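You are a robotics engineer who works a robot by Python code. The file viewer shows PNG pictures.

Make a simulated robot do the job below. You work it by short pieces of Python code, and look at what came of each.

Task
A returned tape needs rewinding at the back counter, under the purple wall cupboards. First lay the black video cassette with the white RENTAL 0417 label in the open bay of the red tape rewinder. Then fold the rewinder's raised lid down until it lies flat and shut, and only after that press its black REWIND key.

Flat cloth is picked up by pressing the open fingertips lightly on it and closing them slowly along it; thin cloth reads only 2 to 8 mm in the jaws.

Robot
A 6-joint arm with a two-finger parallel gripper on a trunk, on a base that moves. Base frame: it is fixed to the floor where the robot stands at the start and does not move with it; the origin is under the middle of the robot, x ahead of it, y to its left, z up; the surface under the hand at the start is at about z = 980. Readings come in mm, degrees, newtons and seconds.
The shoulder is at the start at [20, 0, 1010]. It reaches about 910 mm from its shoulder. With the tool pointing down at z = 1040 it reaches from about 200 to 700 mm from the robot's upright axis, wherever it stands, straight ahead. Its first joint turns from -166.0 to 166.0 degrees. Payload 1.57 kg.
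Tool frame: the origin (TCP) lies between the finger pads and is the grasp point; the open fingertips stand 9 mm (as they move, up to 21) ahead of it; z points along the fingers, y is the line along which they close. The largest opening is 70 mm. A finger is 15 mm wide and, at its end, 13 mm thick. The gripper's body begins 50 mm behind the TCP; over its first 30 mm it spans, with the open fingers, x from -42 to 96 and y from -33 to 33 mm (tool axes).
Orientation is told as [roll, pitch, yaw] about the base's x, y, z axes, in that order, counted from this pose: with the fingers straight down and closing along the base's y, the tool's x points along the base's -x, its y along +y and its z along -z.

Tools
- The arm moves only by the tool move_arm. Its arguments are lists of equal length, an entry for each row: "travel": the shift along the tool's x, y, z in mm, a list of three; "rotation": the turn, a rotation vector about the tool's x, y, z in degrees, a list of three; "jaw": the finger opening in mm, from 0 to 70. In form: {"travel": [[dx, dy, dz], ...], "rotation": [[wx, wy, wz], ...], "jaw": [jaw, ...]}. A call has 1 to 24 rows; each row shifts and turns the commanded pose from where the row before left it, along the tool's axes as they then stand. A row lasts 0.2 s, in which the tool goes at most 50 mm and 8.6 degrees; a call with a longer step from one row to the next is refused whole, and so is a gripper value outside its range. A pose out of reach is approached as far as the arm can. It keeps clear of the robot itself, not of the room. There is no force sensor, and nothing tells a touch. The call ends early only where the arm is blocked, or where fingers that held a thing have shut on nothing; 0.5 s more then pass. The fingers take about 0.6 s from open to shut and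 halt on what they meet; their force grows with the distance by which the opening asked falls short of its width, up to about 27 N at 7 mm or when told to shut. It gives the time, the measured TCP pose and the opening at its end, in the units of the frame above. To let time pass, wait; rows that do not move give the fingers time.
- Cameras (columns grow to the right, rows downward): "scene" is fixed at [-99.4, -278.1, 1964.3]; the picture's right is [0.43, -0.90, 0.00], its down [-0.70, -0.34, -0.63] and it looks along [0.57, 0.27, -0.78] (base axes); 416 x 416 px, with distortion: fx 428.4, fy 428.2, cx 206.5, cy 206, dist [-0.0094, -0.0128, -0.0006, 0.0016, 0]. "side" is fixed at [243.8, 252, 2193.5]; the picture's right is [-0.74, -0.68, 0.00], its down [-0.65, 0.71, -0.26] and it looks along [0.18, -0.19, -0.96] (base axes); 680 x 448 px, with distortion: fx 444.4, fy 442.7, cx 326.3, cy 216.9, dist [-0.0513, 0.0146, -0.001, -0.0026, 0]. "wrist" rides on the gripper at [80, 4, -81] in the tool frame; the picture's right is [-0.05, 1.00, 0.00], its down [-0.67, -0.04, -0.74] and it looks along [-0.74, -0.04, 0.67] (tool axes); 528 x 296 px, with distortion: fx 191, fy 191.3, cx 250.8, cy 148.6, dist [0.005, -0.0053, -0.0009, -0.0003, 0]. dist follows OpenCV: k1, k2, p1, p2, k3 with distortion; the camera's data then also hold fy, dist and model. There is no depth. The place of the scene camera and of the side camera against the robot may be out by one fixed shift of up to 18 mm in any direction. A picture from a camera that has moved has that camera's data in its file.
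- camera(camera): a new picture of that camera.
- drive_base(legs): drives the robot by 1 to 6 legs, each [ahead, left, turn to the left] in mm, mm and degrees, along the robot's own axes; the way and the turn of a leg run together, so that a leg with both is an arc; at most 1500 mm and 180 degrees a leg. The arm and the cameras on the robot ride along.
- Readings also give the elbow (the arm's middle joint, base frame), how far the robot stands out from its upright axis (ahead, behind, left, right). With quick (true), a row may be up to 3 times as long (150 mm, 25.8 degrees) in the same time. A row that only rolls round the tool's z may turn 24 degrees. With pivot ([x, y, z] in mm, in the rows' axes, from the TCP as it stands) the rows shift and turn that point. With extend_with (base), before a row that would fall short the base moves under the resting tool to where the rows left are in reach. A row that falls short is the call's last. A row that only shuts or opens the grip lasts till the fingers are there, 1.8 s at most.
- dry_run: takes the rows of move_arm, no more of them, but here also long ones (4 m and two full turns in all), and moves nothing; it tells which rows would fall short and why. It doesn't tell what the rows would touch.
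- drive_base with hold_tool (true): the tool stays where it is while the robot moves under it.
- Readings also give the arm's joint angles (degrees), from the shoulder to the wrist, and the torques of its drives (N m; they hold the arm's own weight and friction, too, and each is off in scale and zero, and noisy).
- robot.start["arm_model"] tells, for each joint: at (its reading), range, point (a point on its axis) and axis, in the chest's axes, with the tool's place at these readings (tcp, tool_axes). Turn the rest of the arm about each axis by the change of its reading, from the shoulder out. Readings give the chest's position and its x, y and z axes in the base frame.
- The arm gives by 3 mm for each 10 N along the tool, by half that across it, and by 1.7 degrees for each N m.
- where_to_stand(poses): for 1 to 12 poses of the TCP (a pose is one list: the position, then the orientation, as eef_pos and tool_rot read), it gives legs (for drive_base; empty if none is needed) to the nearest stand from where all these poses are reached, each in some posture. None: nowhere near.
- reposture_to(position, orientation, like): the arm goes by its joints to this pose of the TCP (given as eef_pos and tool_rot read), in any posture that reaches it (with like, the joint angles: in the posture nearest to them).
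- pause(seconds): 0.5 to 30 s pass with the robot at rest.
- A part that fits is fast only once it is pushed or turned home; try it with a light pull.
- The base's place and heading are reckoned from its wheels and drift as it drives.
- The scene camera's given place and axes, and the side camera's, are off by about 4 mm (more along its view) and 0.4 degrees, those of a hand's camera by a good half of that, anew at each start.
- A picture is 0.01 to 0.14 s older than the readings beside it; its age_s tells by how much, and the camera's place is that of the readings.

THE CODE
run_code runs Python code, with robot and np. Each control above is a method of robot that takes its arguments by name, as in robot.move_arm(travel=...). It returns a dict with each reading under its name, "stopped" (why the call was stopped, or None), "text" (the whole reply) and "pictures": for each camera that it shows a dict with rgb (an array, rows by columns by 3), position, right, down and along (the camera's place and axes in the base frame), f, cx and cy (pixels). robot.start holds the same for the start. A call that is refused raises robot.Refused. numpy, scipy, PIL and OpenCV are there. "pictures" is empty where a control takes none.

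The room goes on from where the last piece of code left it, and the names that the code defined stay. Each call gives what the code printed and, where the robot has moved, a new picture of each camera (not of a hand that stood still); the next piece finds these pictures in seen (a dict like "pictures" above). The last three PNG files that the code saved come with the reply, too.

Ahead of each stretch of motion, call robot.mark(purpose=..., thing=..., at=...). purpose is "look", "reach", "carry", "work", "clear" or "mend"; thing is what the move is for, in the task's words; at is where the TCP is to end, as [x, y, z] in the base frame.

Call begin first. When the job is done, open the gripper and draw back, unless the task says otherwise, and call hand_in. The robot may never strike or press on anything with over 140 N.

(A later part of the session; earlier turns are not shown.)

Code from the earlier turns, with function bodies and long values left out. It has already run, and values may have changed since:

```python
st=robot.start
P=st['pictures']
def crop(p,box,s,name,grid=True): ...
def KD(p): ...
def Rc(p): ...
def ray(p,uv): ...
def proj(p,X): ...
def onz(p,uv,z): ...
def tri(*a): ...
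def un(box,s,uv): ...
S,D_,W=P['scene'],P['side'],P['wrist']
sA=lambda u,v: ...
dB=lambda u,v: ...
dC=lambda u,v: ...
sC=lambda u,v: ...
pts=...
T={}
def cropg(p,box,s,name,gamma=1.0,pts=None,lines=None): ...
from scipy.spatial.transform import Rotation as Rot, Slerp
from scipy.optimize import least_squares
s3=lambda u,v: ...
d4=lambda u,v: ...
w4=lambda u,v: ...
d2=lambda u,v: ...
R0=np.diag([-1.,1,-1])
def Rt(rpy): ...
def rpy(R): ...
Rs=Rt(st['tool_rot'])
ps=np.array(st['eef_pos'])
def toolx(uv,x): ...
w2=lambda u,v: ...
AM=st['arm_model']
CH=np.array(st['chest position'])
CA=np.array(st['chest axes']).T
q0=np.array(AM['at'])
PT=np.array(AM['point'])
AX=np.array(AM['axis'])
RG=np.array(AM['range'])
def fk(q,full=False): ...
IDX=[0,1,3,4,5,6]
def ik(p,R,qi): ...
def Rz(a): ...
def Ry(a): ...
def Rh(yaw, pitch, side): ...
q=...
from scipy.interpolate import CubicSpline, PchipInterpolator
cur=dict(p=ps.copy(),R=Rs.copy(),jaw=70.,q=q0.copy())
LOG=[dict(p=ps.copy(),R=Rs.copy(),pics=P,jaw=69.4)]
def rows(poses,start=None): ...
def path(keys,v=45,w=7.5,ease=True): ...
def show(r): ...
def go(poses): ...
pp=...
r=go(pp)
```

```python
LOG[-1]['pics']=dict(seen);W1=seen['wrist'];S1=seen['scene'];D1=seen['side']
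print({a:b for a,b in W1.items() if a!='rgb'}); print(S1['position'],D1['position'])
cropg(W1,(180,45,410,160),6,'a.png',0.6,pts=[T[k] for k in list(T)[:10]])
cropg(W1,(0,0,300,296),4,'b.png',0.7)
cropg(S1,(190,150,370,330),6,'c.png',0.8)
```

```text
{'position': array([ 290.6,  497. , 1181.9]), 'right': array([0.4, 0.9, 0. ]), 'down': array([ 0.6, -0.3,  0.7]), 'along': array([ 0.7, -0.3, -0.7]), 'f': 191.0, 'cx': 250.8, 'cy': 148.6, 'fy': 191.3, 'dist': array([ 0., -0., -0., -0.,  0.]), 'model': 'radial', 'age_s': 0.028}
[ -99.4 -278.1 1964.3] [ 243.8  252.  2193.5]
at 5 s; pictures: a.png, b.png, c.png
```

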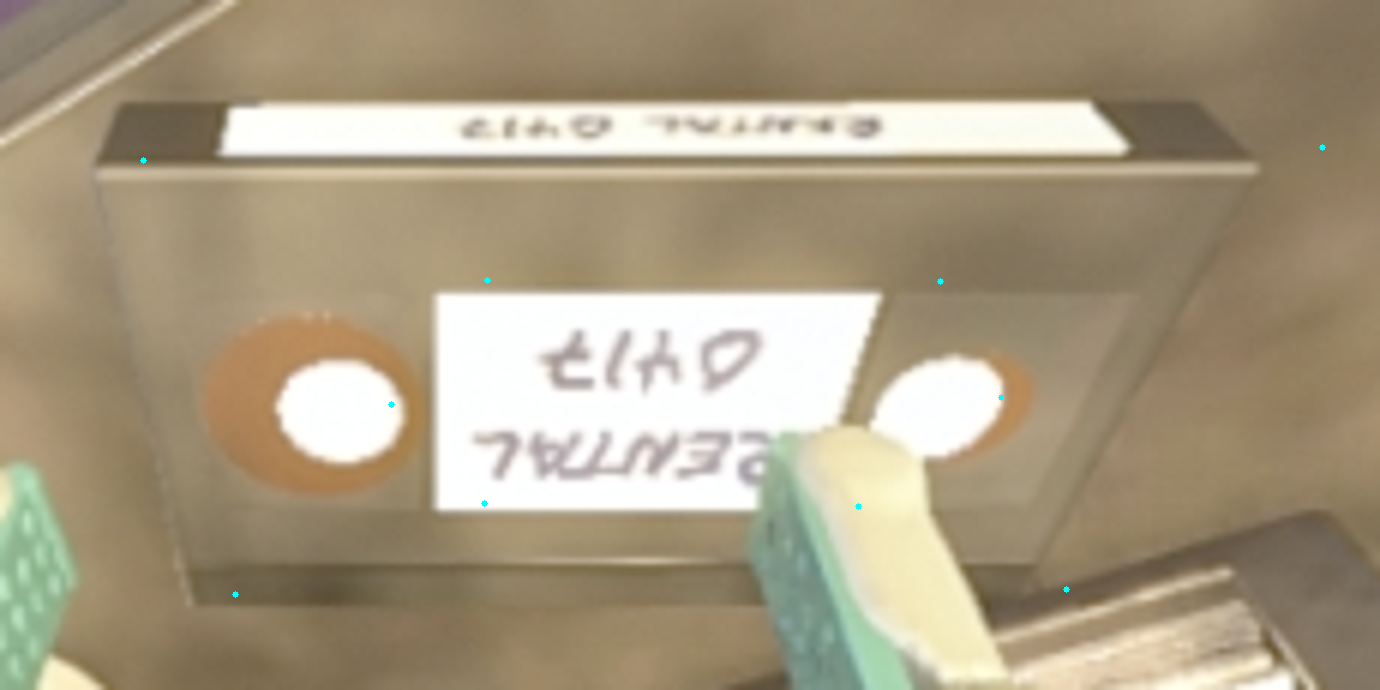

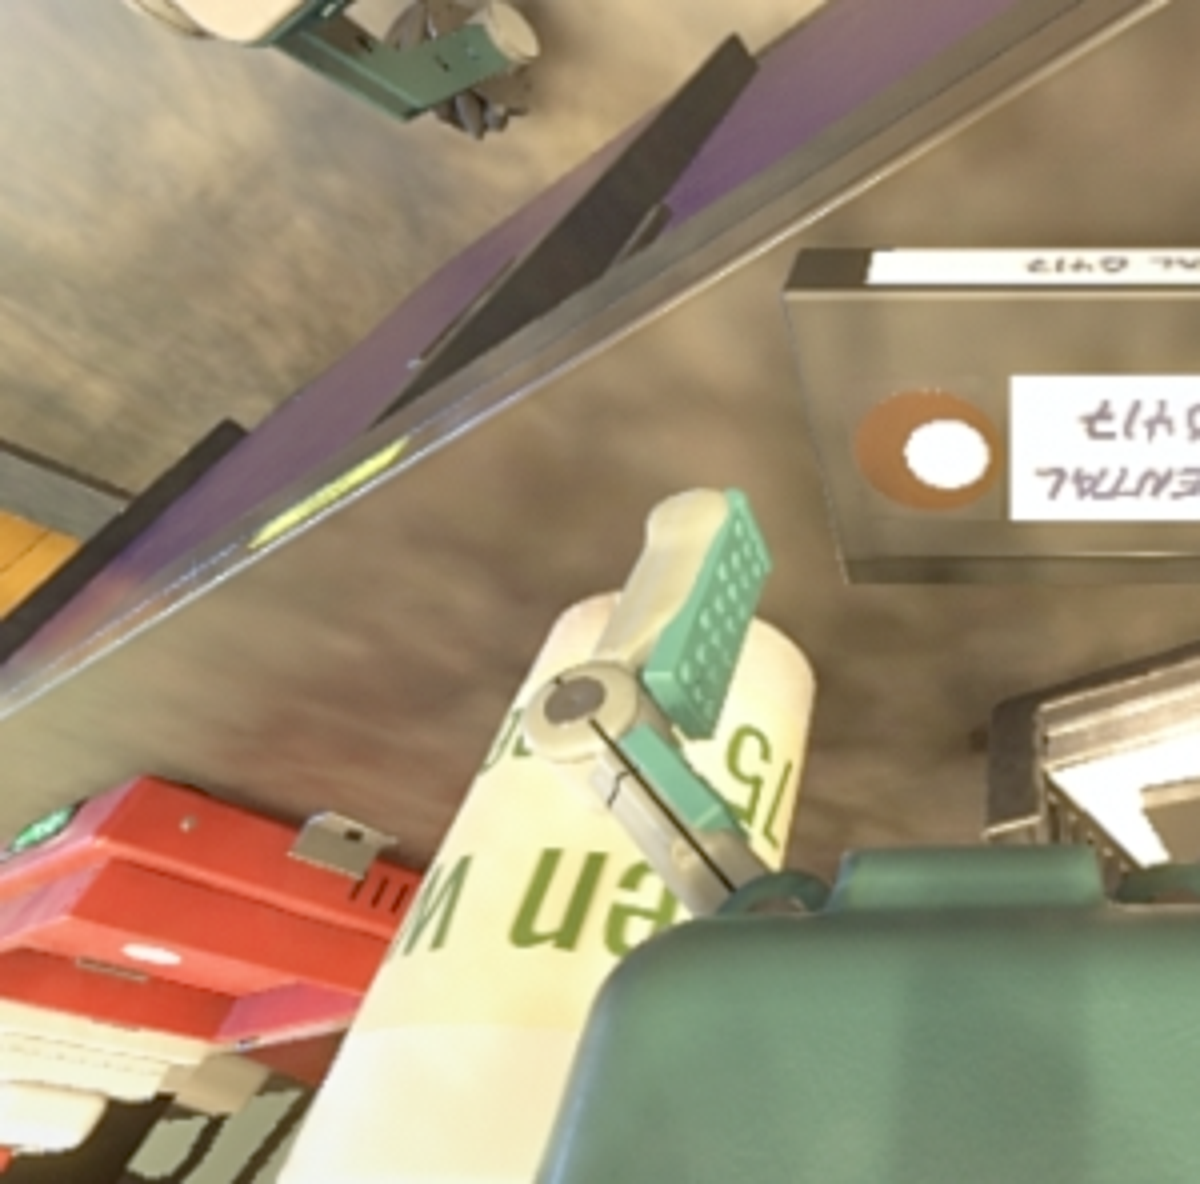

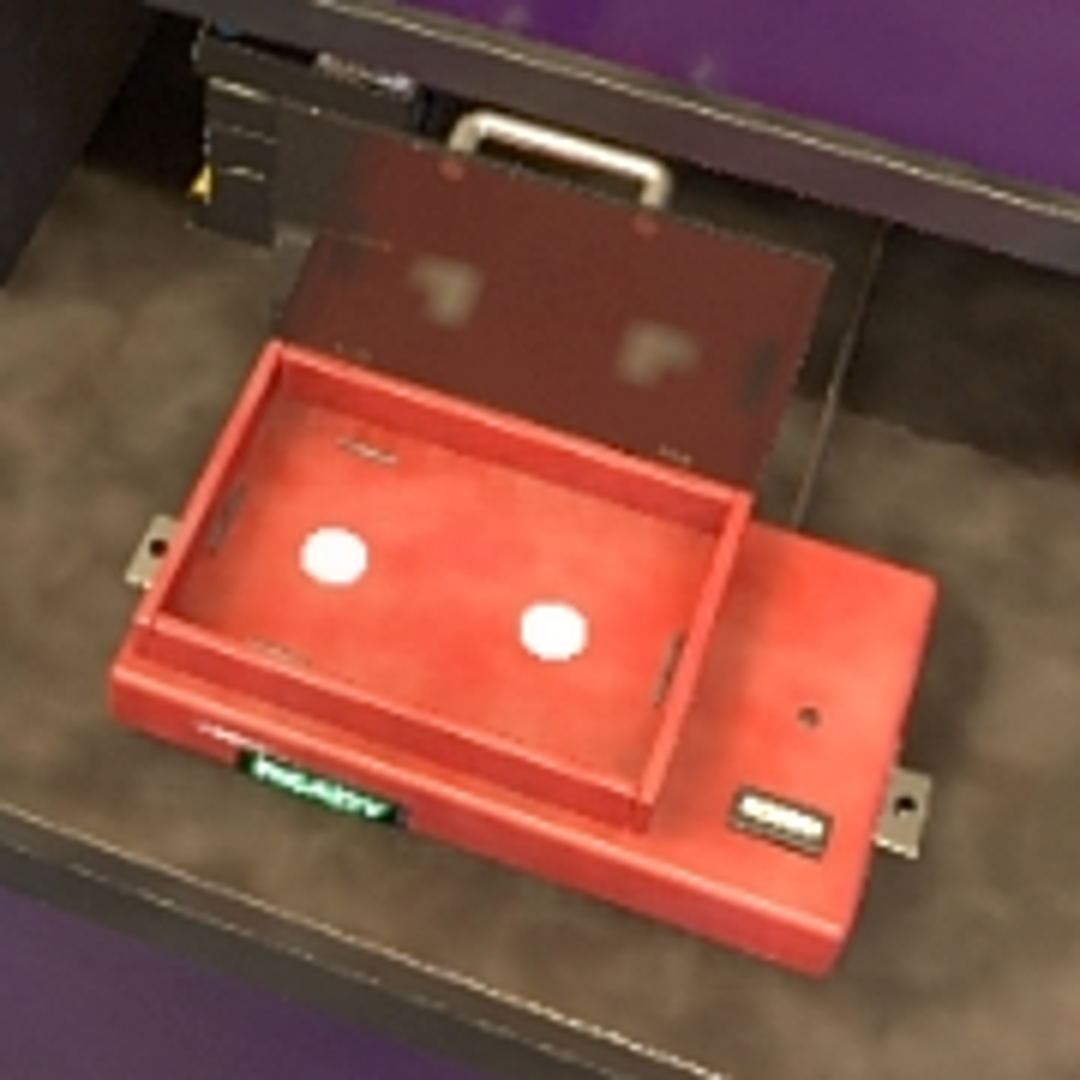

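```python
wa=lambda u,v:un((180,45),6,(u,v)); wb=lambda u,v:un((0,0),4,(u,v)); s6=lambda u,v:un((190,150),6,(u,v))
OBS=[]  # (name, cam kind, picture, uv, sigma px)
for k,(a,b) in pts.items():
    if k in('lid top L',): continue
    sg=.3 if k[:3] in('hub','spi','key','led','bol','lab') else .7
    OBS+=[(k,'S',S,a,sg),(k,'D',D_,b,sg)]
for k,(a,b) in {'knob':(s3(619,157),d4(435,441)),'shelf1':(s3(536,396),d4(422,742)),'post foot L':(s3(548,592),d4(499,865)),'rim front R':(s6(652,806),dB(713,456)),'paper L':(s3(146,466),d2(283,703))}.items(): OBS+=[(k,'S',S,a,.8),(k,'D',D_,b,.8)]
for k,uv in {'cas near R':(96,170),'cas near L':(1260,167),'cas far R':(190,605),'hub R':(341,413),'hub L':(937,409),'lab3':(436,294),'lab4':(881,293),'lab2':(437,510)}.items(): OBS.append((k,'W',W1,wa(*uv),.5))
for k,uv in {'bolt L':(352,834),'spin L':(152,954),'rim front L':(68,918),'body frontL':(98,845)}.items(): OBS.append((k,'W',W1,wb(*uv),1.))
for k,uv in {'body frontR':(224,470),'body frontL':(1020,440),'rim front L':(1052,540)}.items(): OBS.append((k,'W',W,w2(*uv),1.5))
sF=lambda u,v:un((235,275),12,(u,v)); dF=lambda u,v:un((385,130),12,(u,v))
def camfix(kind,p,c):
    q=dict(p);R=Rc(p)
    if kind=='S': dp=c[0:3]+c[3:6];dr=c[6:9]
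    if kind=='D': dp=c[0:3]+c[9:12];dr=c[12:15]
    if kind=='W': dp=R.T@c[15:18];dr=c[18:21]
    R2=Rot.from_rotvec(np.radians(dr)).as_matrix()@R
    q.update(position=np.array(p['position'])+dp,right=R2[0],down=R2[1],along=R2[2]);return q
Wn=dict(W);Wn['position']=ps+Rs@np.array([79.8,3.5,-80.5])
KN=[('W',Wn,(7.5,-34.7,9),w4(302,130),1.2),('W',Wn,(-7.5,-34.7,9),w4(333,205),1.2),('W',Wn,(7.5,34.7,9),w4(793,110),1.2),('W',Wn,(-7.5,34.7,9),w4(778,188),1.2),
    ('S',S,(9,46,-30),sF(172,412),.8),('S',S,(9,-46,-30),sF(627,612),.8),('S',S,(7.5,35,9),sF(212,522),.8),('S',S,(7.5,-35,9),sF(541,668),.8),('D',D_,(0,47,-30),dF(232,728),1.)]
PR=np.r_[[8]*3,[2.5]*3,[.25]*3,[2.5]*3,[.25]*3,[2]*3,[.2]*3]
LINE=[('W',W,(5,162)),('W',W,(250,146.5)),('W',W,(520,127)),('W',W1,wb(0,716)),('W',W1,wb(600,338)),('W',W1,wb(1160,3))]+[('S',S,uv) for uv in [sC(70,517),sC(500,680),sC(950,855),sA(510,912),sA(870,1045)]]
def bundle():
    names=sorted({o[0] for o in OBS})
    X0=[tri(*[(o[2],o[3]) for o in OBS if o[0]==n])[0] for n in names]
    def f(x):
        c=x[:21];e=x[21:24];X=dict(zip(names,x[24:].reshape(-1,3)));res=[c/PR];cache={}
        def cf(k,p):
            if id(p) not in cache: cache[id(p)]=camfix(k,p,c)
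            return cache[id(p)]
        for n,k,p,uv,sg in OBS: res.append((proj(cf(k,p),X[n])[0]-uv)/sg)
        for k,p,v,uv,sg in KN: res.append((proj(cf(k,p),ps+Rs@np.array(v))[0]-uv)/sg)
        a=np.array([e[0],0,e[1]]);u=Rz(e[2])[:,1]
        for k,p,uv in LINE:
            o,d=ray(cf(k,p),uv);n=np.cross(d,u);n/=np.linalg.norm(n);res.append([(a-o)@n/1.3])
        for grp in (['hub R','hub L','lab1','lab2','lab3','lab4'],['spin L','spin R']):
            z=np.array([X[g][2] for g in grp]);res.append((z-z.mean())/.7)
        res.append([(X['lab3'][2]-e[1]-26.5)/1.2])
        return np.concatenate(res)
    r=least_squares(f,np.r_[np.zeros(21),370,980,2.7,np.ravel(X0)],loss='soft_l1')
    sd=np.sqrt(np.diag(np.linalg.inv(r.jac.T@r.jac)))
    print('cost',r.cost,len(r.fun)-len(r.x));print(np.round(r.x[:21],2).tolist());print('edge',np.round(r.x[21:24],2).tolist(),sd[21:24])
    return r.x[:21],r.x[21:24],dict(zip(names,r.x[24:].reshape(-1,3)))
C,E,X=bundle()
for k,v in X.items():print(k,v)
```

```text
cost 42.29193658796164 97
[0.18, -11.03, -4.56, -1.02, -1.04, 2.33, -0.1, 0.02, 0.09, 1.04, 0.33, -3.81, 0.1, 0.13, -0.17, 2.86, -1.79, 5.12, -0.07, -0.18, -0.04]
edge [367.97, 977.97, 3.07] [1.3 1.7 0.1]
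body backR [ 623.9 -345.7 1023.4]
body frontL [ 427.2  -40.5 1019.7]
body frontR [ 444.  -356.3 1018.4]
bolt L [516.7 -22.  983. ]
cas far L [ 519.5  539.6 1002.1]
cas far R [ 442.3  371.8 1002. ]
cas near L [ 428.   581.6 1003.5]
cas near R [ 351.6  414.4 1001. ]
handle L [ 614.9 -112.9 1214. ]
handle L base [ 592.7 -111.4 1215.3]
handle R [ 617.  -187.1 1218.6]
handle R base [ 596.5 -190.3 1219.3]
hub L [ 456.   530.1 1003.7]
hub R [ 408.3  428.6 1004.2]
key [ 475.4 -318.2 1030.9]
knob [ 624.3   61.4 1476.8]
lab1 [ 471.6  502.3 1004. ]
lab2 [ 439.   434.1 1003.6]
lab3 [ 392.8  454.9 1004.1]
lab4 [ 425.1  523.9 1004.1]
led [ 530.7 -315.  1026.3]
lid top R [ 594.3 -262.4 1224.7]
paper L [ 570.   594.7 1005.2]
post foot L [619.3 138.  979.6]
rim back L [ 597.7  -39.3 1052.4]
rim back R [ 606.  -260.5 1056.6]
rim front L [ 436.4  -46.9 1050.6]
rim front R [ 446.6 -269.4 1050.6]
shelf1 [ 623.3  138.5 1233.7]
spin L [ 518.2 -104.3 1028.5]
spin R [ 523.4 -204.  1028. ]
wipes top [ 480.1  255.7 1162.3]
at 5 s; pictures: none, as the robot has not moved
```

```python
fS=lambda p:camfix('S',p,C);fD=lambda p:camfix('D',p,C);fW=lambda p:camfix('W',p,C)
print('tray front',onz(fS(S),sC(283,210),985),onz(fS(S),sC(556,300),985),onz(fD(D_),dC(262,345),985),onz(fD(D_),dC(8,630),985))
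cc=np.mean([X[k] for k in('cas far L','cas far R','cas near L','cas near R')],0)
d=X['cas near L']-X['cas near R'];th0=np.degrees(np.arctan2(d[1],d[0]))-90;print(cc,th0)
OFF=12
def pushpose(c,th,gap,z=994): 
    p=np.array([c[0],c[1],z])+Rz(th)@np.array([59+gap,OFF,0]);return p,Rt([0,0,th])
p1,R1=pushpose(cc,th0,11)
pp=path([(p1+[-45,3,62],R1,70),(p1+[-3,0,32],R1,70),(p1,R1,70)],v=32)
print([p for p,_,_ in pp]);print(robot.dry_run(**rows(pp))['text'])
robot.mark(purpose='reach',thing='black video cassette',at=p1.tolist())
r=go(pp)
```

```text
tray front [545.8 590.2 985. ] [555.7 420.4 985. ] [558.6 396.8 985. ] [548.9 589.7 985. ]
[ 435.4  476.9 1002.2] -24.57524887308884
[array([ 381.4,  464.7, 1094.1]), array([ 410.4,  463.8, 1081.8]), array([ 438.2,  462.7, 1067.7]), array([ 465.6,  461.3, 1052.4]), array([ 495.2,  459. , 1035.1]), array([ 503.3,  458.7, 1009.6]), array([504. , 458.7, 994. ])]
every row is in reach
{'t': 6.6, 'stopped': None, 'eef_pos': [503.7, 458.4, 994.7], 'tool_rot': [-0.3, 0.2, -24.7], 'gripper_width': 69.4, 'joint angles': [-43.3, 50.9, 0.0, 48.5, 0.1, 80.7, 68.0], 'joint torques': [-0.24, -27.56, -0.05, -10.4, 0.04, -0.05, 0.06]}
err [-0.3 -0.3  0.7] [-0.2  0.3 -0.1]
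at 7 s; pictures: scene, wrist, side
```

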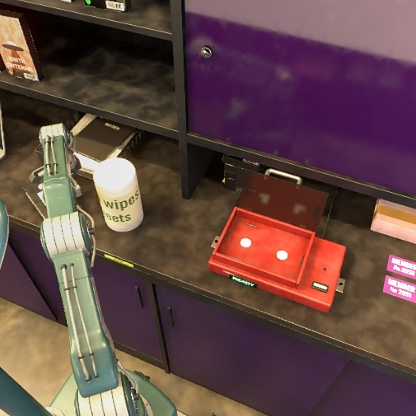

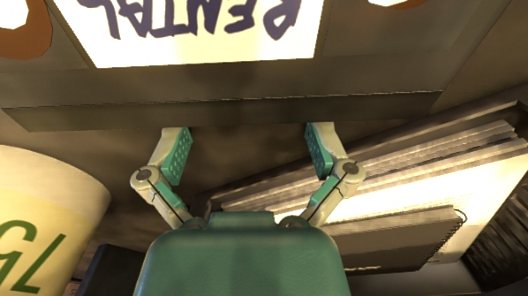

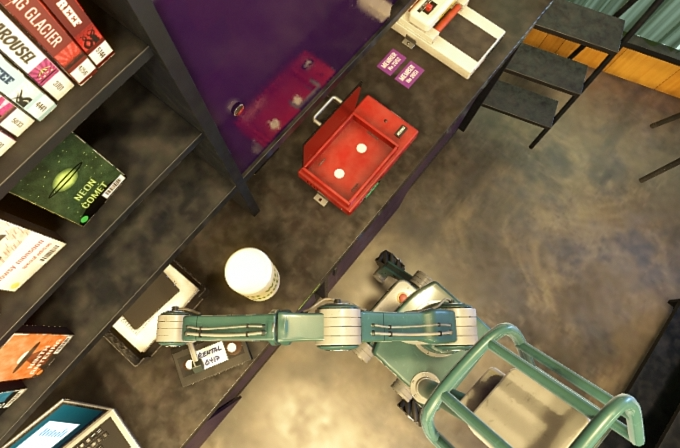

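```python
LOG[-1]['pics']=dict(seen);W2=seen['wrist']
cropg(W2,(0,0,528,180),3,'a.png',0.6,pts=[X[k]-(fW(W2)['position']-W2['position']) for k in ('cas far L','cas far R','lab1','lab2')])
for uv in [(96.5,67.5),(313.5,57.5),(28,131),(427,118)]: print(onz(fW(W2),uv,1003.5))
```

```text
[ 440.3  433.2 1003.5]
[ 472.4  501.7 1003.5]
[ 443.5  374.1 1003.5]
[ 521.6  539.5 1003.5]
at 7 s; pictures: a.png
```

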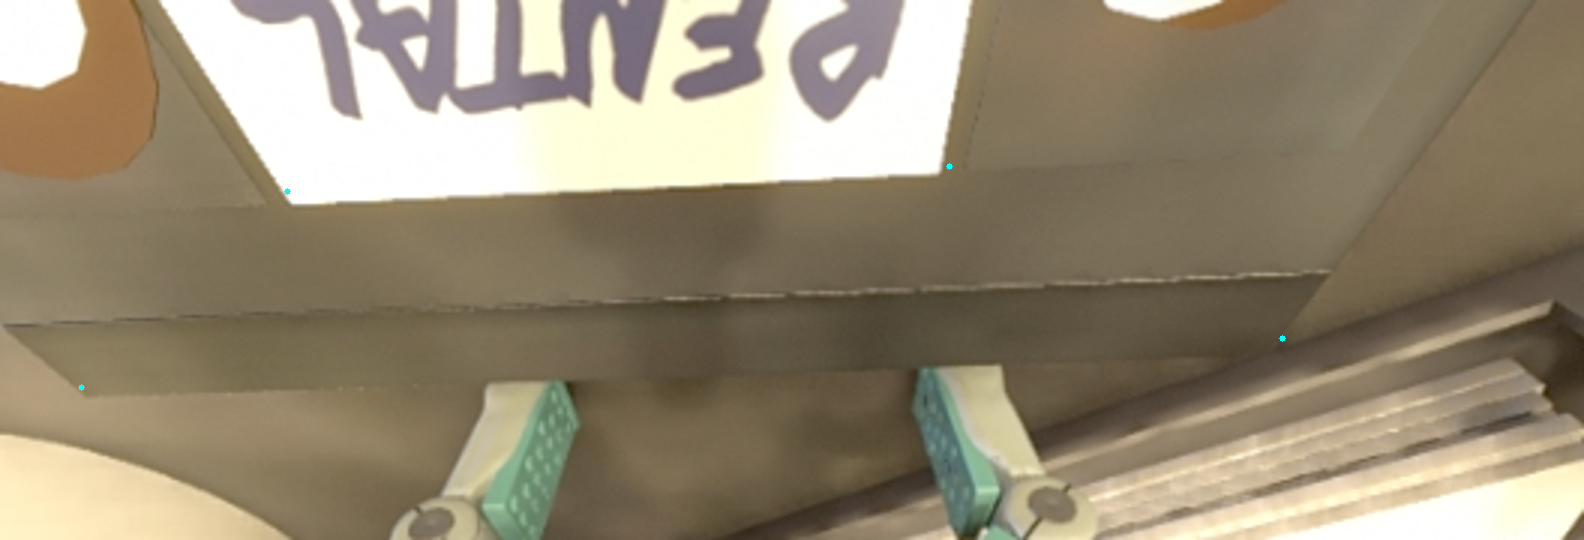

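```python
for k,uv in {'lab2':(96.3,67.8),'lab1':(313.7,57.5),'cas far R':(28,131.5),'cas far L':(422,118)}.items(): OBS.append((k,'W',W2,uv,1.2 if k[0]=='l' else 2))
C,E,X=bundle()
for k in list(T)[:10]: print(k,X[k])
TH=E[2];U=Rz(TH)[:,0];V=Rz(TH)[:,1];E0=np.array([E[0],0,0])
uv_=lambda p:Rz(TH).T@(np.array(p)-E0)
xy_=lambda a:E0+Rz(TH)@np.array(a,float)
cc=np.mean([X[k] for k in('cas far L','cas far R','cas near L','cas near R')],0);print(uv_(cc))
def slide(L,n=11):
    c=cc.copy();out=[];N=n*20
    for i in range(1,N+1):
        th=th0+(TH-th0)*min(1,i/N/.86);c=c-Rz(th)[:,0]*L/N
        if i%20==0: out.append((c.copy(),th))
    return out
L=77
for _ in range(4): L+=uv_(slide(L)[-1][0])[0]-18.5
pp=[(*pushpose(cc,th0,6),70),(*pushpose(cc,th0,0),70)]+[(*pushpose(c,th,0),70) for c,th in slide(L)]
print(L,pp[-1][0],robot.dry_run(**rows(pp))['text'])
robot.mark(purpose='work',thing='black video cassette',at=pp[-1][0].tolist())
r=go(pp)
```

```text
cost 44.12413263688651 105
[0.36, -11.08, -5.03, -1.0, -0.97, 2.1, -0.11, 0.0, 0.06, 1.05, 0.27, -3.45, 0.09, 0.12, -0.24, 2.93, -2.14, 4.97, 0.11, -0.15, -0.1]
edge [368.22, 977.81, 3.03] [1.3 1.7 0.1]
cas near R [ 352.   414.2 1000.5]
cas far R [ 443.2  371.1 1001.7]
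cas far L [ 519.9  537.5 1004. ]
cas near L [ 429.   581.8 1002.8]
hub R [ 408.9  428.3 1003.8]
hub L [ 456.8  529.9 1003.4]
lab1 [ 472.2  501.8 1003.7]
lab2 [ 440.   433.5 1003.5]
lab3 [ 393.4  454.6 1003.7]
lab4 [ 425.8  523.8 1003.7]
[  92.9  471.9 1002.3]
76.91021285936633 [419.2 502.9 994. ] every row is in reach
{'t': 9.4, 'stopped': None, 'eef_pos': [419.9, 504.2, 994.1], 'tool_rot': [-0.1, 0.1, 3.0], 'gripper_width': 69.4, 'joint angles': [-51.4, 45.0, 0.0, 59.1, 0.1, 75.9, 48.4], 'joint torques': [-0.48, -25.84, -0.04, -10.82, 0.2, 0.18, 0.07]}
err [0.7 1.3 0.1] [-0.1  0.1 -0. ]
at 9 s; pictures: scene, wrist, side
```

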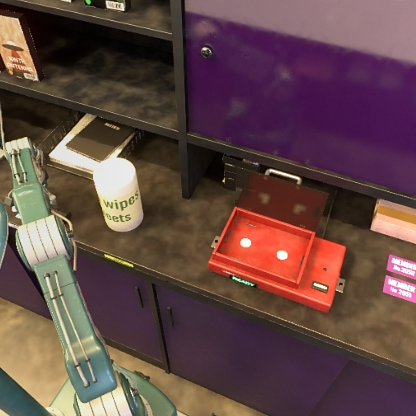

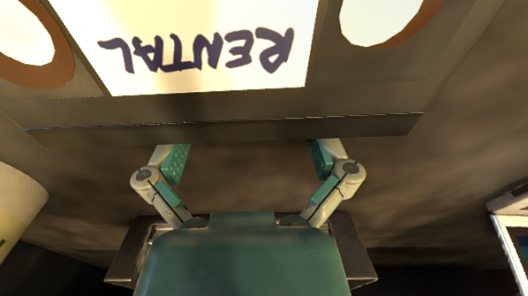

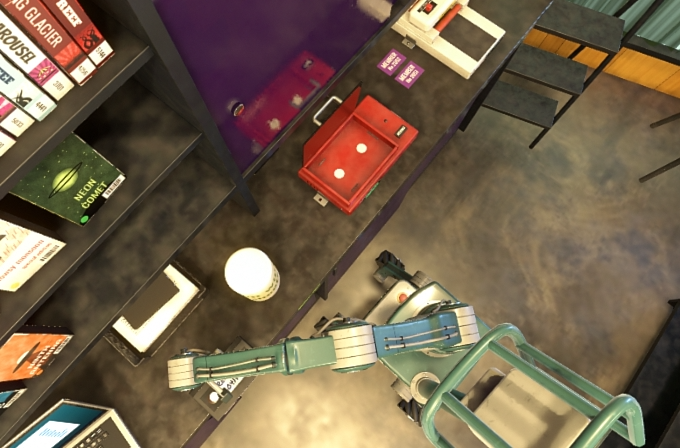

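```python
LOG[-1]['pics']=dict(seen);W3=seen['wrist']
l2=onz(fW(W3),(112.5,95.5),1003.6);l1=onz(fW(W3),(304,86),1003.6)
print(uv_(l1),uv_(l2),uv_(onz(fW(W3),(48,148),1003)),uv_(onz(fW(W3),(407,134),1003)))
rel=Rz(th0).T@(cc-(X['lab1']+X['lab2'])/2);d=l1-l2;th1=np.degrees(np.arctan2(d[1],d[0]))-90
c1=(l1+l2)/2+Rz(th1)@rel;print(rel,th1,c1,uv_(c1))
def box(c,R,h):
    import itertools
    vs=[np.array(s) for s in itertools.product((-1,1),repeat=3)]
    return [(c+R@(a*h),c+R@(b*h)) for i,a in enumerate(vs) for b in vs[i+1:] if abs(a-b).sum()==2]
HC=np.array([51,93,12.5])
cropg(fD(seen['side']),(160,330,280,448),8,'a.png',0.7,lines=box(np.r_[c1[:2],990.5],Rz(th1),HC)+[(xy_([0,300,978]),xy_([0,700,978]))])
# joint-guided swing through the straight wrist
Rg=Rh(TH,0,1);vc=uv_(c1)[1]
pre=xy_([-72,vc,991]);qa=cur['q']
qb,e=ik(pre,Rg,[-77,40,0,104,77,-81,55]);print(qb,e)
def ikpos(p,w,qi):
    def f(x): return fk([x[0],x[1],0,x[2],*w])[0]-p
    x=least_squares(f,np.array(qi)[[0,1,3]]).x;return np.array([x[0],x[1],0,x[2],*w])
p0=cur['p']
q1,_=ik(p0+3*U+[0,0,32],cur['R'],qa)
for s in np.linspace(0,1,11):
    q=q1+(qb-q1)*s;p,R,js=fk(q,True);print(round(s,1),uv_(p),np.round(R[:,2],2).tolist(),js[5])
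```

```text
[  40.3  522.8 1003.6] [  40.4  449.  1003.6] [  68.8  396.8 1003. ] [  68.5  575.5 1003. ]
[-21.8  -0.7  -1.4] 3.085684698185304 [ 361.1  485.5 1002.2] [  18.5  485.2 1002.2]
[-82.7  37.7   0.  110.   81.2 -84.5  58.1] 0.0
0.0 [  80.5  499.5 1026. ] [0.0, -0.0, -1.0] [ 422.2  502.9 1217.1]
0.1 [  55.1  563.2 1005.2] [0.02, 0.24, -0.97] [ 390.5  519.3 1190.6]
0.2 [ 29.5 617.6 994.4] [0.04, 0.45, -0.89] [ 356.9  531.5 1164.5]
0.3 [  8.  658.8 990.5] [0.1, 0.62, -0.78] [ 321.8  539.4 1138.8]
0.4 [ -6.9 683.8 989.6] [0.21, 0.73, -0.65] [ 285.8  542.7 1113.9]
0.5 [-15.5 691.  988.7] [0.35, 0.77, -0.53] [ 249.3  541.6 1090. ]
0.6 [-20.1 679.7 986. ] [0.52, 0.74, -0.42] [ 213.   535.9 1067.1]
0.7 [-24.1 650.4 982.2] [0.69, 0.64, -0.33] [ 177.4  525.8 1045.6]
0.8 [-31.9 605.3 979.5] [0.84, 0.48, -0.24] [ 143.   511.3 1025.7]
0.9 [-47.  548.3 981.4] [0.95, 0.27, -0.14] [ 110.3  492.9 1007.4]
1.0 [-72.  485.2 991. ] [1.0, 0.05, -0.0] [ 79.8 470.6 990.9]
at 9 s; pictures: a.png
```

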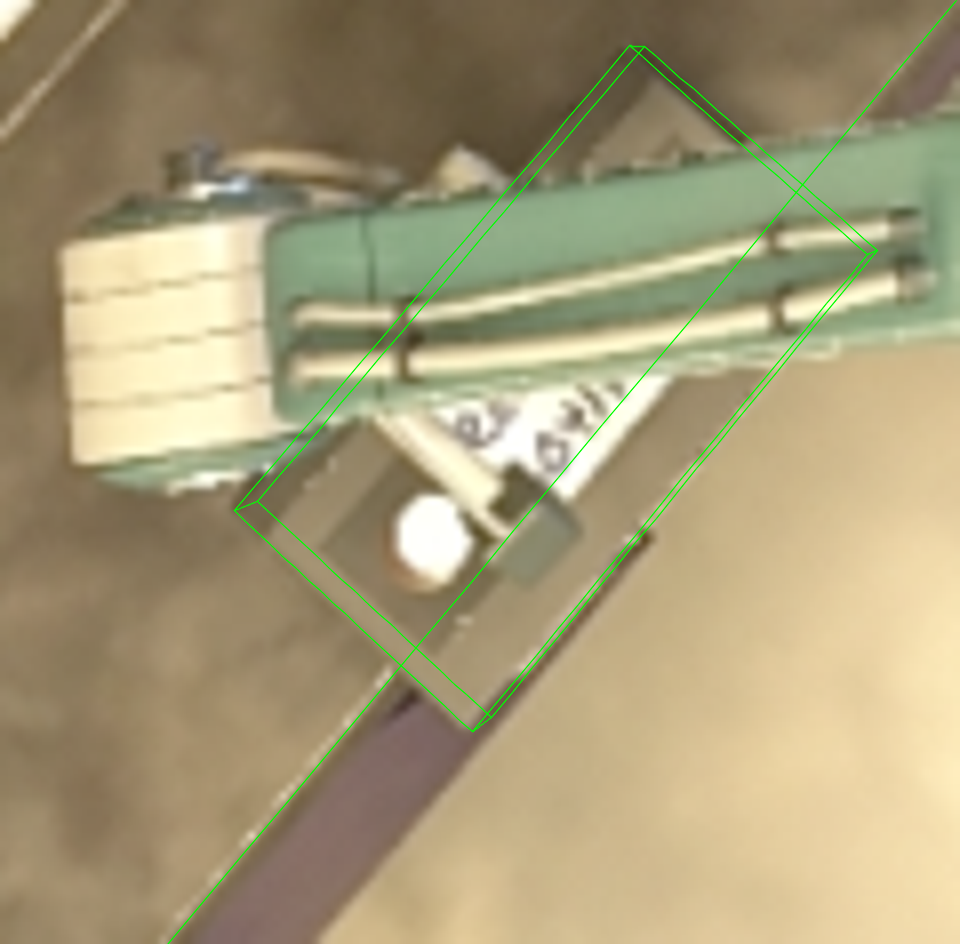

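```python
def swing(rollfun):
    a=uv_(p0)
    kp=[a+[3,0,36],[30,a[1]+5,1062],[-45,a[1]+5,1058],[-84,vc+8,1018],uv_(pre)]
    cp=CubicSpline([0,.25,.5,.78,1],[xy_(k) for k in kp],bc_type='natural')
    q,_=ik(cp(0),cur['R'],qa);qs=q.copy();out=[]
    for s in np.linspace(0,1,121):
        f=rollfun(s)
        w=[qs[4]+(qb[4]-qs[4])*f,qs[5]+(qb[5]-qs[5])*s,qs[6]+(qb[6]+qb[4]-qs[6]-qs[4])*s-(qb[4]-qs[4])*f]
        q=ikpos(cp(s),w,q);out.append((cp(s),fk(q)[1],q))
    return out
def resample(out,v=40,w=8.2):
    t=np.r_[0,np.cumsum([max(np.linalg.norm(a[0]-b[0])/v,np.degrees(Rot.from_matrix(a[1].T@b[1]).magnitude())/w) for a,b in zip(out,out[1:])])]
    n=int(np.ceil(t[-1]));u=np.linspace(0,t[-1],n+1);sl=Slerp(t,Rot.from_matrix([o[1] for o in out]));cp=PchipInterpolator(t,[o[0] for o in out]);cq=PchipInterpolator(t,[o[2] for o in out])
    return [(cp(x),sl(x).as_matrix(),cq(x)) for x in u]
for nm,f in [('lin',lambda s:s),('sq',lambda s:s*s)]:
    o=resample(swing(f));print(nm,len(o))
    pp=[(p0+3*U+[0,0,10],cur['R'],70)]+[(a,B,70-14*i/(len(o)-1)) for i,(a,B,_) in enumerate(o)]
    pp[-1]=(pre,Rg,56)
    for a,B,q in o: print(uv_(a),q)
    if len(pp)<=24: print(robot.dry_run(**rows(pp)))
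    globals()['pp_'+nm]=pp
```

```text
lin 18
[  80.5  499.5 1030. ] [-51.3  45.6   0.   52.9  -0.   81.5  48.3]
[  71.   500.7 1038.7] [-50.8  39.8   0.   61.9   4.5  72.3  48.9]
[  61.2  501.9 1046.7] [-50.4  34.7   0.   70.    8.9  63.3  49.4]
[  50.4  503.  1053.8] [-50.3  30.    0.   77.7  13.4  54.2  49.9]
[  37.7  504.  1059.6] [-50.7  25.7   0.   85.2  17.9  45.   50.5]
[  22.3  504.8 1063.6] [-51.8  21.6   0.   92.6  22.5  35.4  51. ]
[   3.8  505.5 1065.4] [-53.6  17.8   0.  100.   27.5  25.3  51.6]
[ -16.8  505.6 1064.5] [-56.3  14.6   0.  107.   32.8  14.5  52.3]
[ -37.6  505.  1060.4] [-59.9  12.3   0.  113.3  38.4   3.   53. ]
[ -55.9  503.2 1053. ] [-64.1  11.3   0.  118.5  44.3  -8.9  53.7]
[ -69.8  500.5 1043. ] [-68.5  11.9   0.  122.1  50.2 -21.   54.4]
[ -78.8  497.4 1032.3] [-72.6  13.9   0.  123.9  55.8 -32.5  55.1]
[ -83.2  494.5 1022.3] [-76.1  17.    0.  124.1  61.  -43.2  55.7]
[ -84.   492.  1013.8] [-78.7  20.7   0.  123.   65.8 -52.9  56.3]
[ -82.3  489.9 1006.9] [-80.6  24.7   0.  120.8  70.1 -61.7  56.8]
[ -79.3  488.2 1001. ] [-81.8  29.    0.  117.9  74.  -69.8  57.3]
[-75.7 486.6 995.8] [-82.5  33.4   0.  114.2  77.7 -77.4  57.7]
[-72.  485.2 991. ] [-82.7  37.7   0.  110.   81.2 -84.5  58.1]
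{'stopped': None, 'text': 'every row is in reach', 'every row is in reach': '', 'pictures': {}}
sq 18
[  80.5  499.5 1030. ] [-51.3  45.6   0.   52.9  -0.   81.5  48.3]
[  70.3  500.8 1039.3] [-52.   39.4   0.   62.5   0.3  71.6  53.5]
[  59.6  502.1 1047.9] [-52.6  33.9   0.   71.    1.1  61.8  58. ]
[  47.7  503.2 1055.2] [-53.2  29.    0.   78.9   2.5  52.2  61.9]
[  33.8  504.2 1060.9] [-53.9  24.5   0.   86.4   4.5  42.4  65.3]
[  17.   505.1 1064.4] [-55.   20.4   0.   93.9   7.1  32.4  68.1]
[  -2.2  505.6 1065.4] [-56.4  16.8   0.  101.2  10.4  22.1  70.5]
[ -22.6  505.5 1063.7] [-58.4  13.9   0.  108.2  14.5  11.4  72.3]
[ -42.6  504.6 1058.9] [-60.9  11.9   0.  114.8  19.6   0.   73.4]
[ -59.9  502.6 1050.6] [-64.   11.2   0.  120.4  25.8 -12.   73.8]
[ -73.1  499.6 1039.8] [-67.8  12.1   0.  124.7  33.2 -24.6  73.3]
[ -81.   496.3 1028.4] [-71.7  14.5   0.  127.   41.2 -36.7  72. ]
[ -83.9  493.4 1018.5] [-75.2  17.9   0.  127.1  49.  -47.4  70. ]
[ -83.5  491.1 1010.8] [-78.   21.7   0.  125.6  56.3 -56.7  67.8]
[ -81.3  489.3 1004.7] [-80.   25.8   0.  122.9  63.1 -64.8  65.5]
[-78.4 487.7 999.5] [-81.4  29.8   0.  119.3  69.4 -72.   63.1]
[-75.2 486.4 995.1] [-82.3  33.8   0.  114.9  75.5 -78.5  60.6]
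[-72.  485.2 991. ] [-82.7  37.7   0.  110.   81.2 -84.5  58.1]
{'stopped': None, 'text': 'every row is in reach', 'every row is in reach': '', 'pictures': {}}
at 9 s; pictures: scene, wrist, side
```

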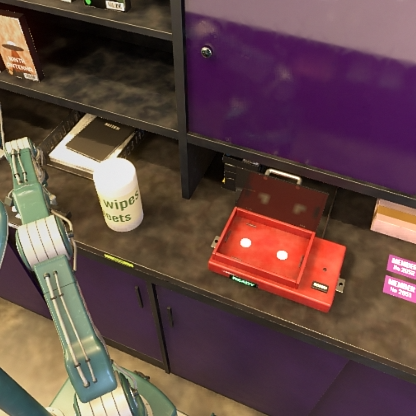

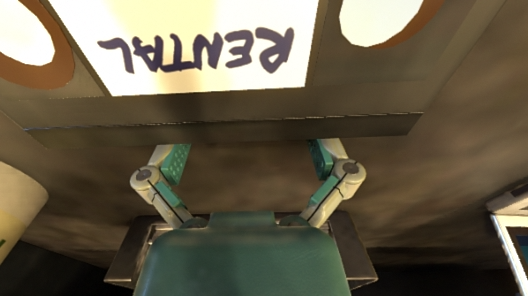

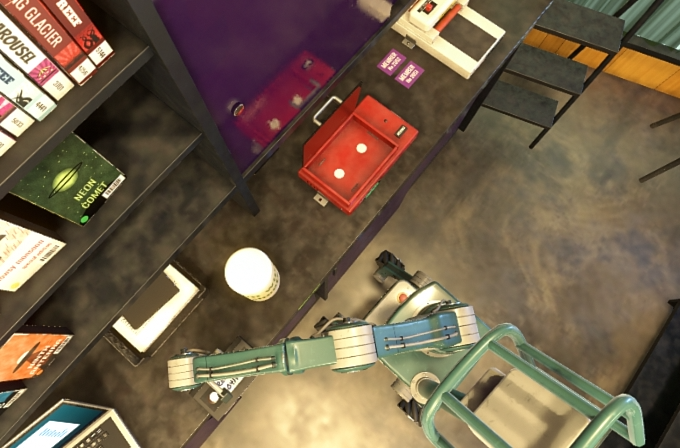

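```python
HP=np.array([(x,y,z) for x in(-8,8) for y,z in[(28,16),(42,16),(48,9),(54,-30),(-28,16),(-42,16),(-48,9),(-54,-30)]]+[(x,y,z) for x in(-42,100) for y in(-33,33) for z in(-50,-100)])
def dbox(Pts,lo,hi):
    a=(Pts-E0)@Rz(TH);return np.linalg.norm(np.maximum(0,np.maximum(np.array(lo)-a,a-np.array(hi))),axis=1).min()
cl=[(dbox(a+HP@B.T,[-33,392,978],[70,579,1003]),dbox(a+HP@B.T,[0,-999,0],[600,999,978])) for a,B,_ in pp_lin];print(np.array(cl).T)
assert np.array(cl)[1:].min()>9
robot.mark(purpose='reach',thing='black video cassette',at=pre.tolist())
r=go(pp_lin)
```

```text
[[ 2.5 11.3 14.3 17.5 20.3 22.5 23.5 22.8 19.8 15.6 25.  32.9 39.6 42.3
  41.2 37.8 33.8 30.1 27.5]
 [10.  36.  39.3 42.5 45.3 47.5 48.5 47.8 48.4 55.6 65.1 72.7 75.8 76.3
  74.4 70.8 66.1 61.  56. ]]
{'t': 13.8, 'stopped': None, 'eef_pos': [269.3, 479.3, 992.5], 'tool_rot': [90.0, -0.1, -87.3], 'gripper_width': 56.5, 'joint angles': [-82.9, 36.9, 0.0, 110.8, 81.6, -84.8, 58.2], 'joint torques': [0.3, -20.98, -0.05, -7.0, -0.75, -1.16, 0.04]}
err [-1.3 -1.4  1.5] [-0.1 -0.  -0.3]
at 14 s; pictures: scene, wrist, side
```

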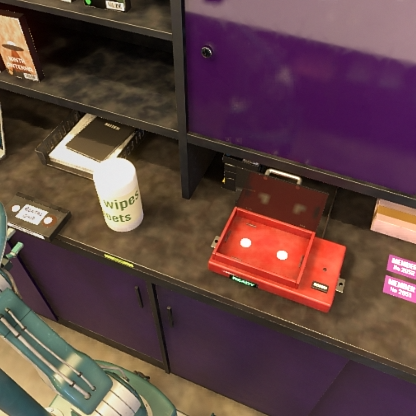

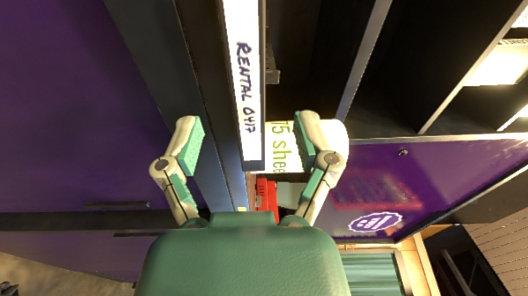

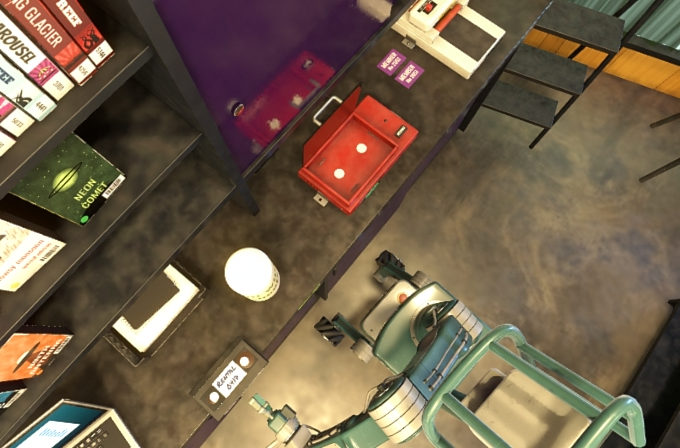

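```python
LOG[-1]['pics']=dict(seen);W4=seen['wrist']
L_=box(np.r_[c1[:2],990.5],Rz(th1),HC)+[(xy_([0,0,978]),xy_([0,700,978]))]
cropg(fW(W4),(140,0,370,230),5,'a.png',0.6,lines=L_)
cropg(fD(seen['side']),(180,328,320,448),8,'b.png',0.7,lines=L_)
def onu(p,uv,u):
    o,d=ray(p,uv);o=uv_(o);d=Rz(TH).T@d;return o+d*(u-o[0])/d[0]
def toolx(L,uv,x):
    o,d=ray(fW(L['pics']['wrist']),uv);o=L['R'].T@(o-L['p']);d=L['R'].T@d;return o+d*(x-o[0])/d[0]
for uv in [(220,0),(265,0),(243,170),(265,170)]: print(onu(fW(W4),uv,-32.5))
print(toolx(LOG[-1],(198,116),7.5),toolx(LOG[-1],(295,112),7.5))
```

```text
[-32.5 539.2 984. ]
[ -32.5  538.1 1005.5]
[-32.5 398.5 983.4]
[ -32.5  397.2 1006.1]
[  7.5 -27.   14.5] [ 7.5 28.8 14.3]
at 14 s; pictures: a.png, b.png
```

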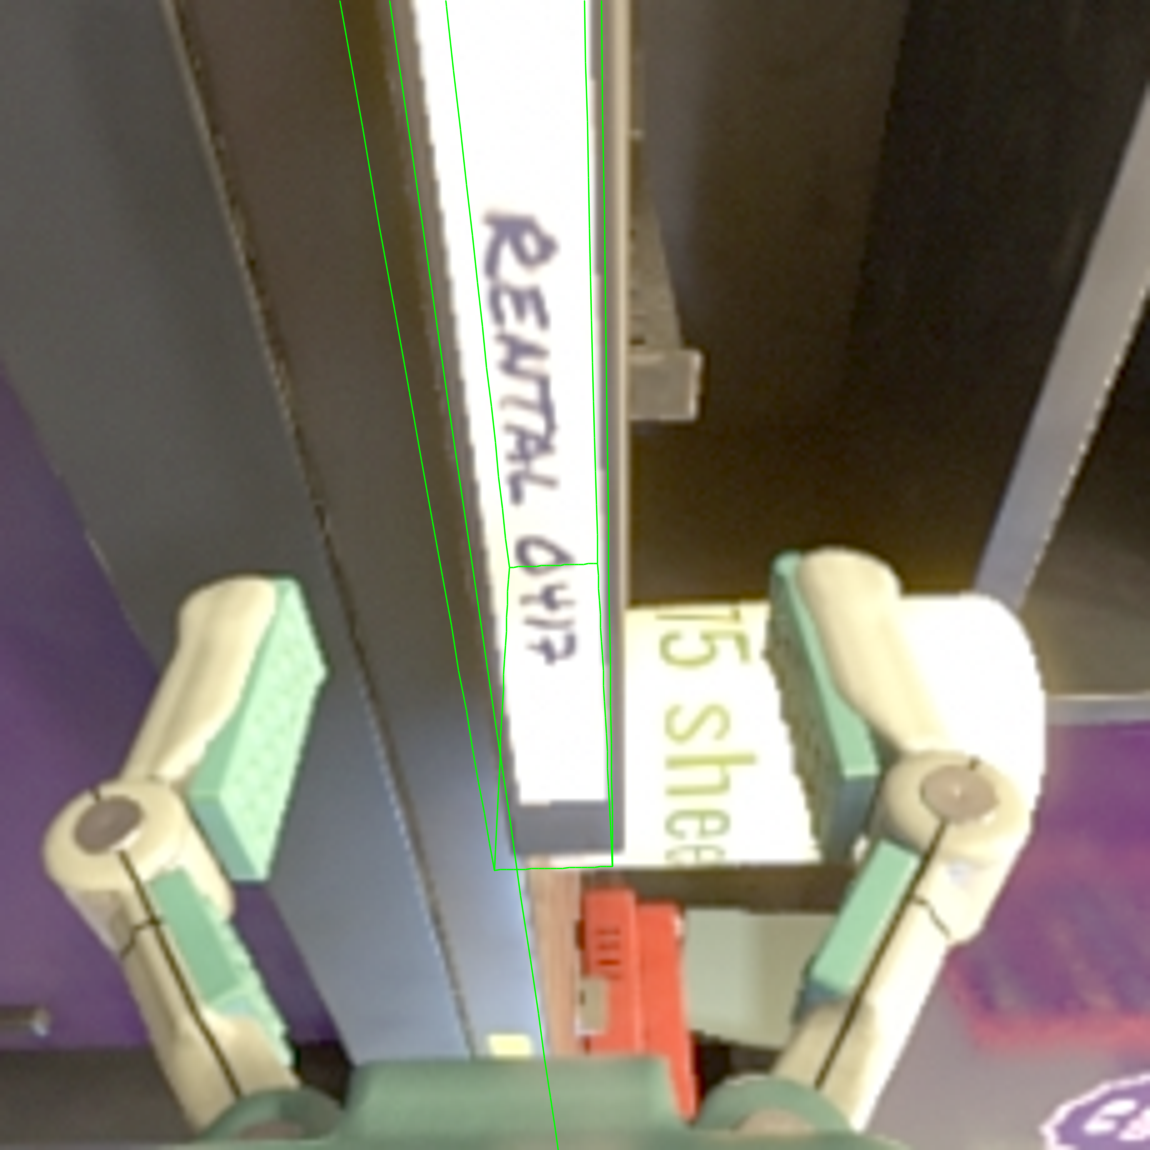

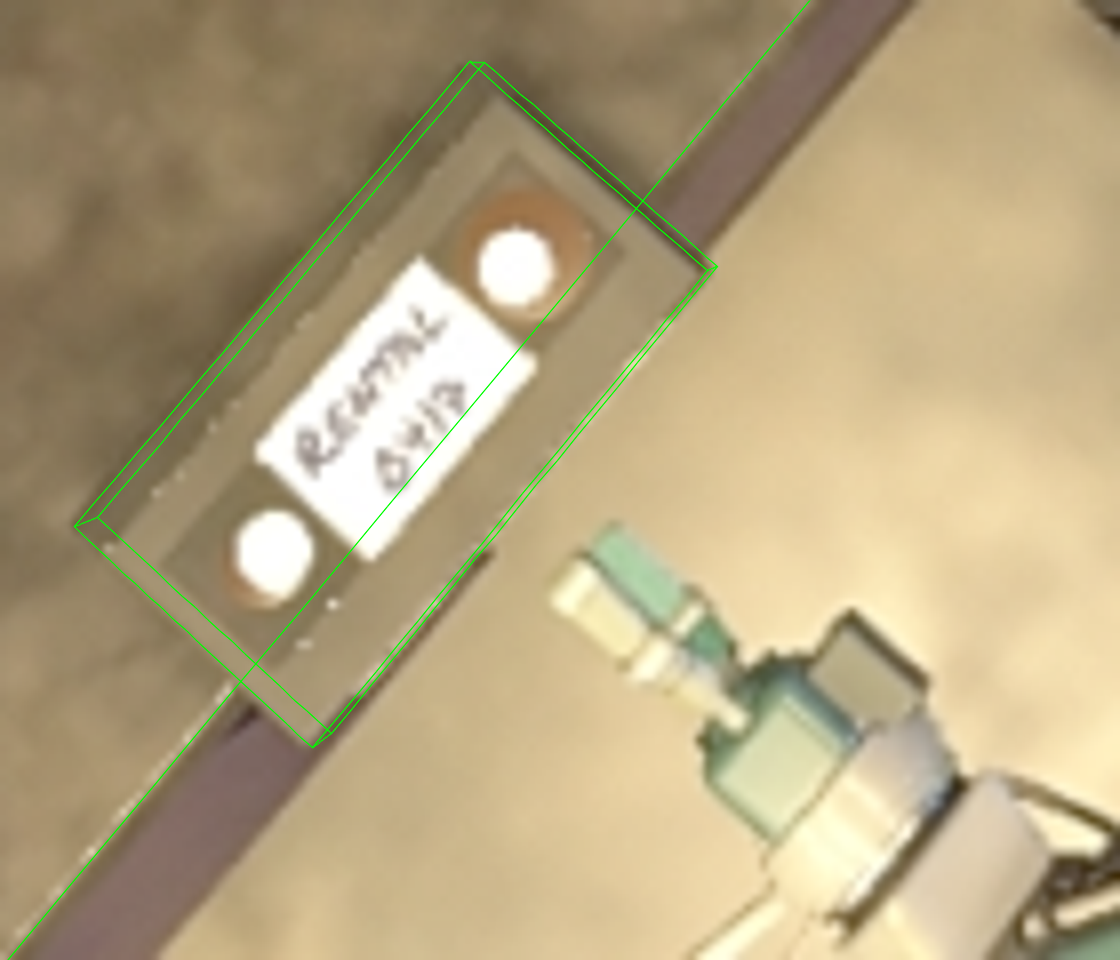

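```python
g=xy_([-24.5,vc+1.5,992])
pp=path([(g,Rg,50)],v=18)+[(g,Rg,0)]
robot.mark(purpose='reach',thing='black video cassette',at=g.tolist())
r=go(pp);print(uv_(r['eef_pos']))
```

```text
{'t': 15.6, 'stopped': None, 'eef_pos': [317.6, 481.9, 992.3], 'tool_rot': [89.9, -0.3, -86.9], 'gripper_width': 25.3, 'joint angles': [-77.2, 37.9, 0.0, 108.5, 76.7, -81.3, 57.3], 'joint torques': [-0.11, -20.01, 0.01, -6.8, -0.36, -1.0, 0.06]}
err [-0.4 -2.8  0.3] [-0.3  0.1  0.1]
[-25.  483.9 992.3]
at 16 s; pictures: scene, wrist, side
```

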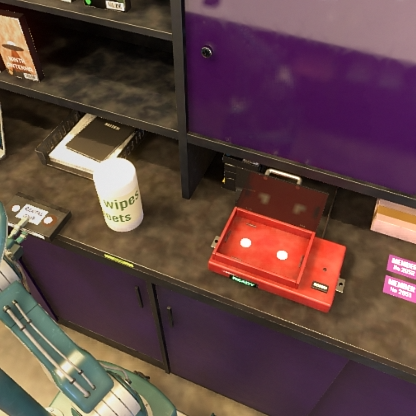

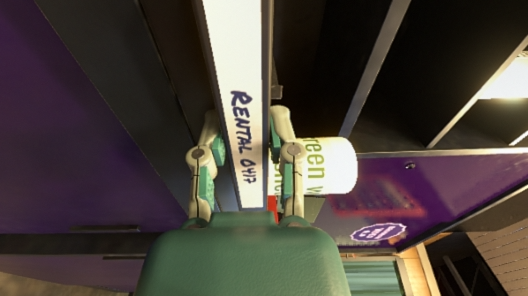

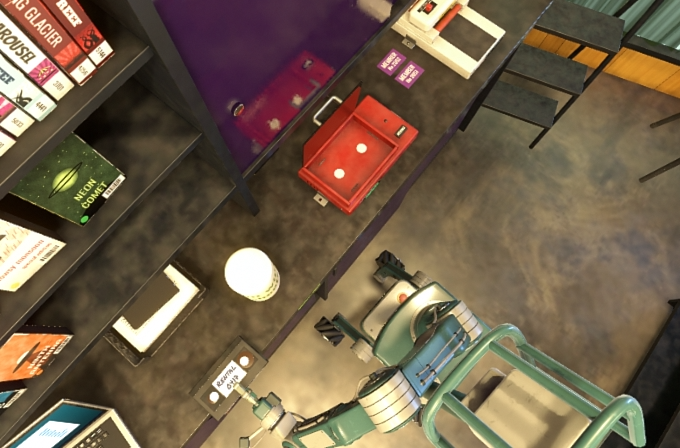

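```python
LOG[-1]['pics']=dict(seen);W5=seen['wrist'];LG=LOG[-1]
for k in X:
    if k[:3] in('rim','bod','spi','key','han','lid','led','bol','wip','pos','kno'): print(k,uv_(X[k]))
def onv(p,uv,v):
    o,d=ray(p,uv);o=uv_(o);d=Rz(TH).T@d;return o+d*(v-o[1])/d[1]
w5=lambda u,v:un((140,0),5,(u,v))
for n,uv,v in [('body back bottom',(583,892),-43),('body back top',(634,891),-43),('rim back top',(680,905),-50),('body bottom',(588,1050),-43),('body top',(641,1050),-43),('rim top',(693,1080),-50)]: print(n,onv(fW(W4),w5(*uv),v))
cropg(W5,(160,80,340,240),6,'a.png',0.7)
cropg(W4,(235,160,325,235),12,'b.png',0.7)
cropg(D1,(290,80,430,220),8,'c.png',0.9)
```

```text
body backR [ 236.3 -359.  1024.1]
body frontL [  56.5  -44.  1020.2]
body frontR [  56.5 -359.9 1018.8]
bolt L [146.9 -30.3 983.6]
handle L [ 240.  -126.3 1214.2]
handle L base [ 218.  -123.6 1215.5]
handle R [ 238.1 -200.5 1218.9]
handle R base [ 217.4 -202.5 1219.5]
key [  89.6 -323.5 1031.6]
knob [ 259.1   47.1 1476.6]
led [ 145.  -323.3 1027. ]
lid top R [ 211.3 -274.4 1225. ]
post foot L [258.1 123.9 979.8]
rim back L [ 226.9  -51.9 1052.7]
rim back R [ 223.1 -273.  1057.2]
rim front L [  65.3  -50.9 1051.1]
rim front R [  63.6 -273.4 1051.2]
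spin L [ 144.  -112.5 1028.9]
spin R [ 143.8 -212.3 1028.4]
wipes top [ 125.6  248.9 1162.2]
body back bottom [240.8 -43.  989.4]
body back top [ 240.3  -43.  1027.1]
rim back top [ 231.5  -50.  1060.6]
body bottom [118.9 -43.  990.1]
body top [ 118.1  -43.  1024.8]
rim top [ 100.1  -50.  1057.4]
at 16 s; pictures: a.png, b.png, c.png
```

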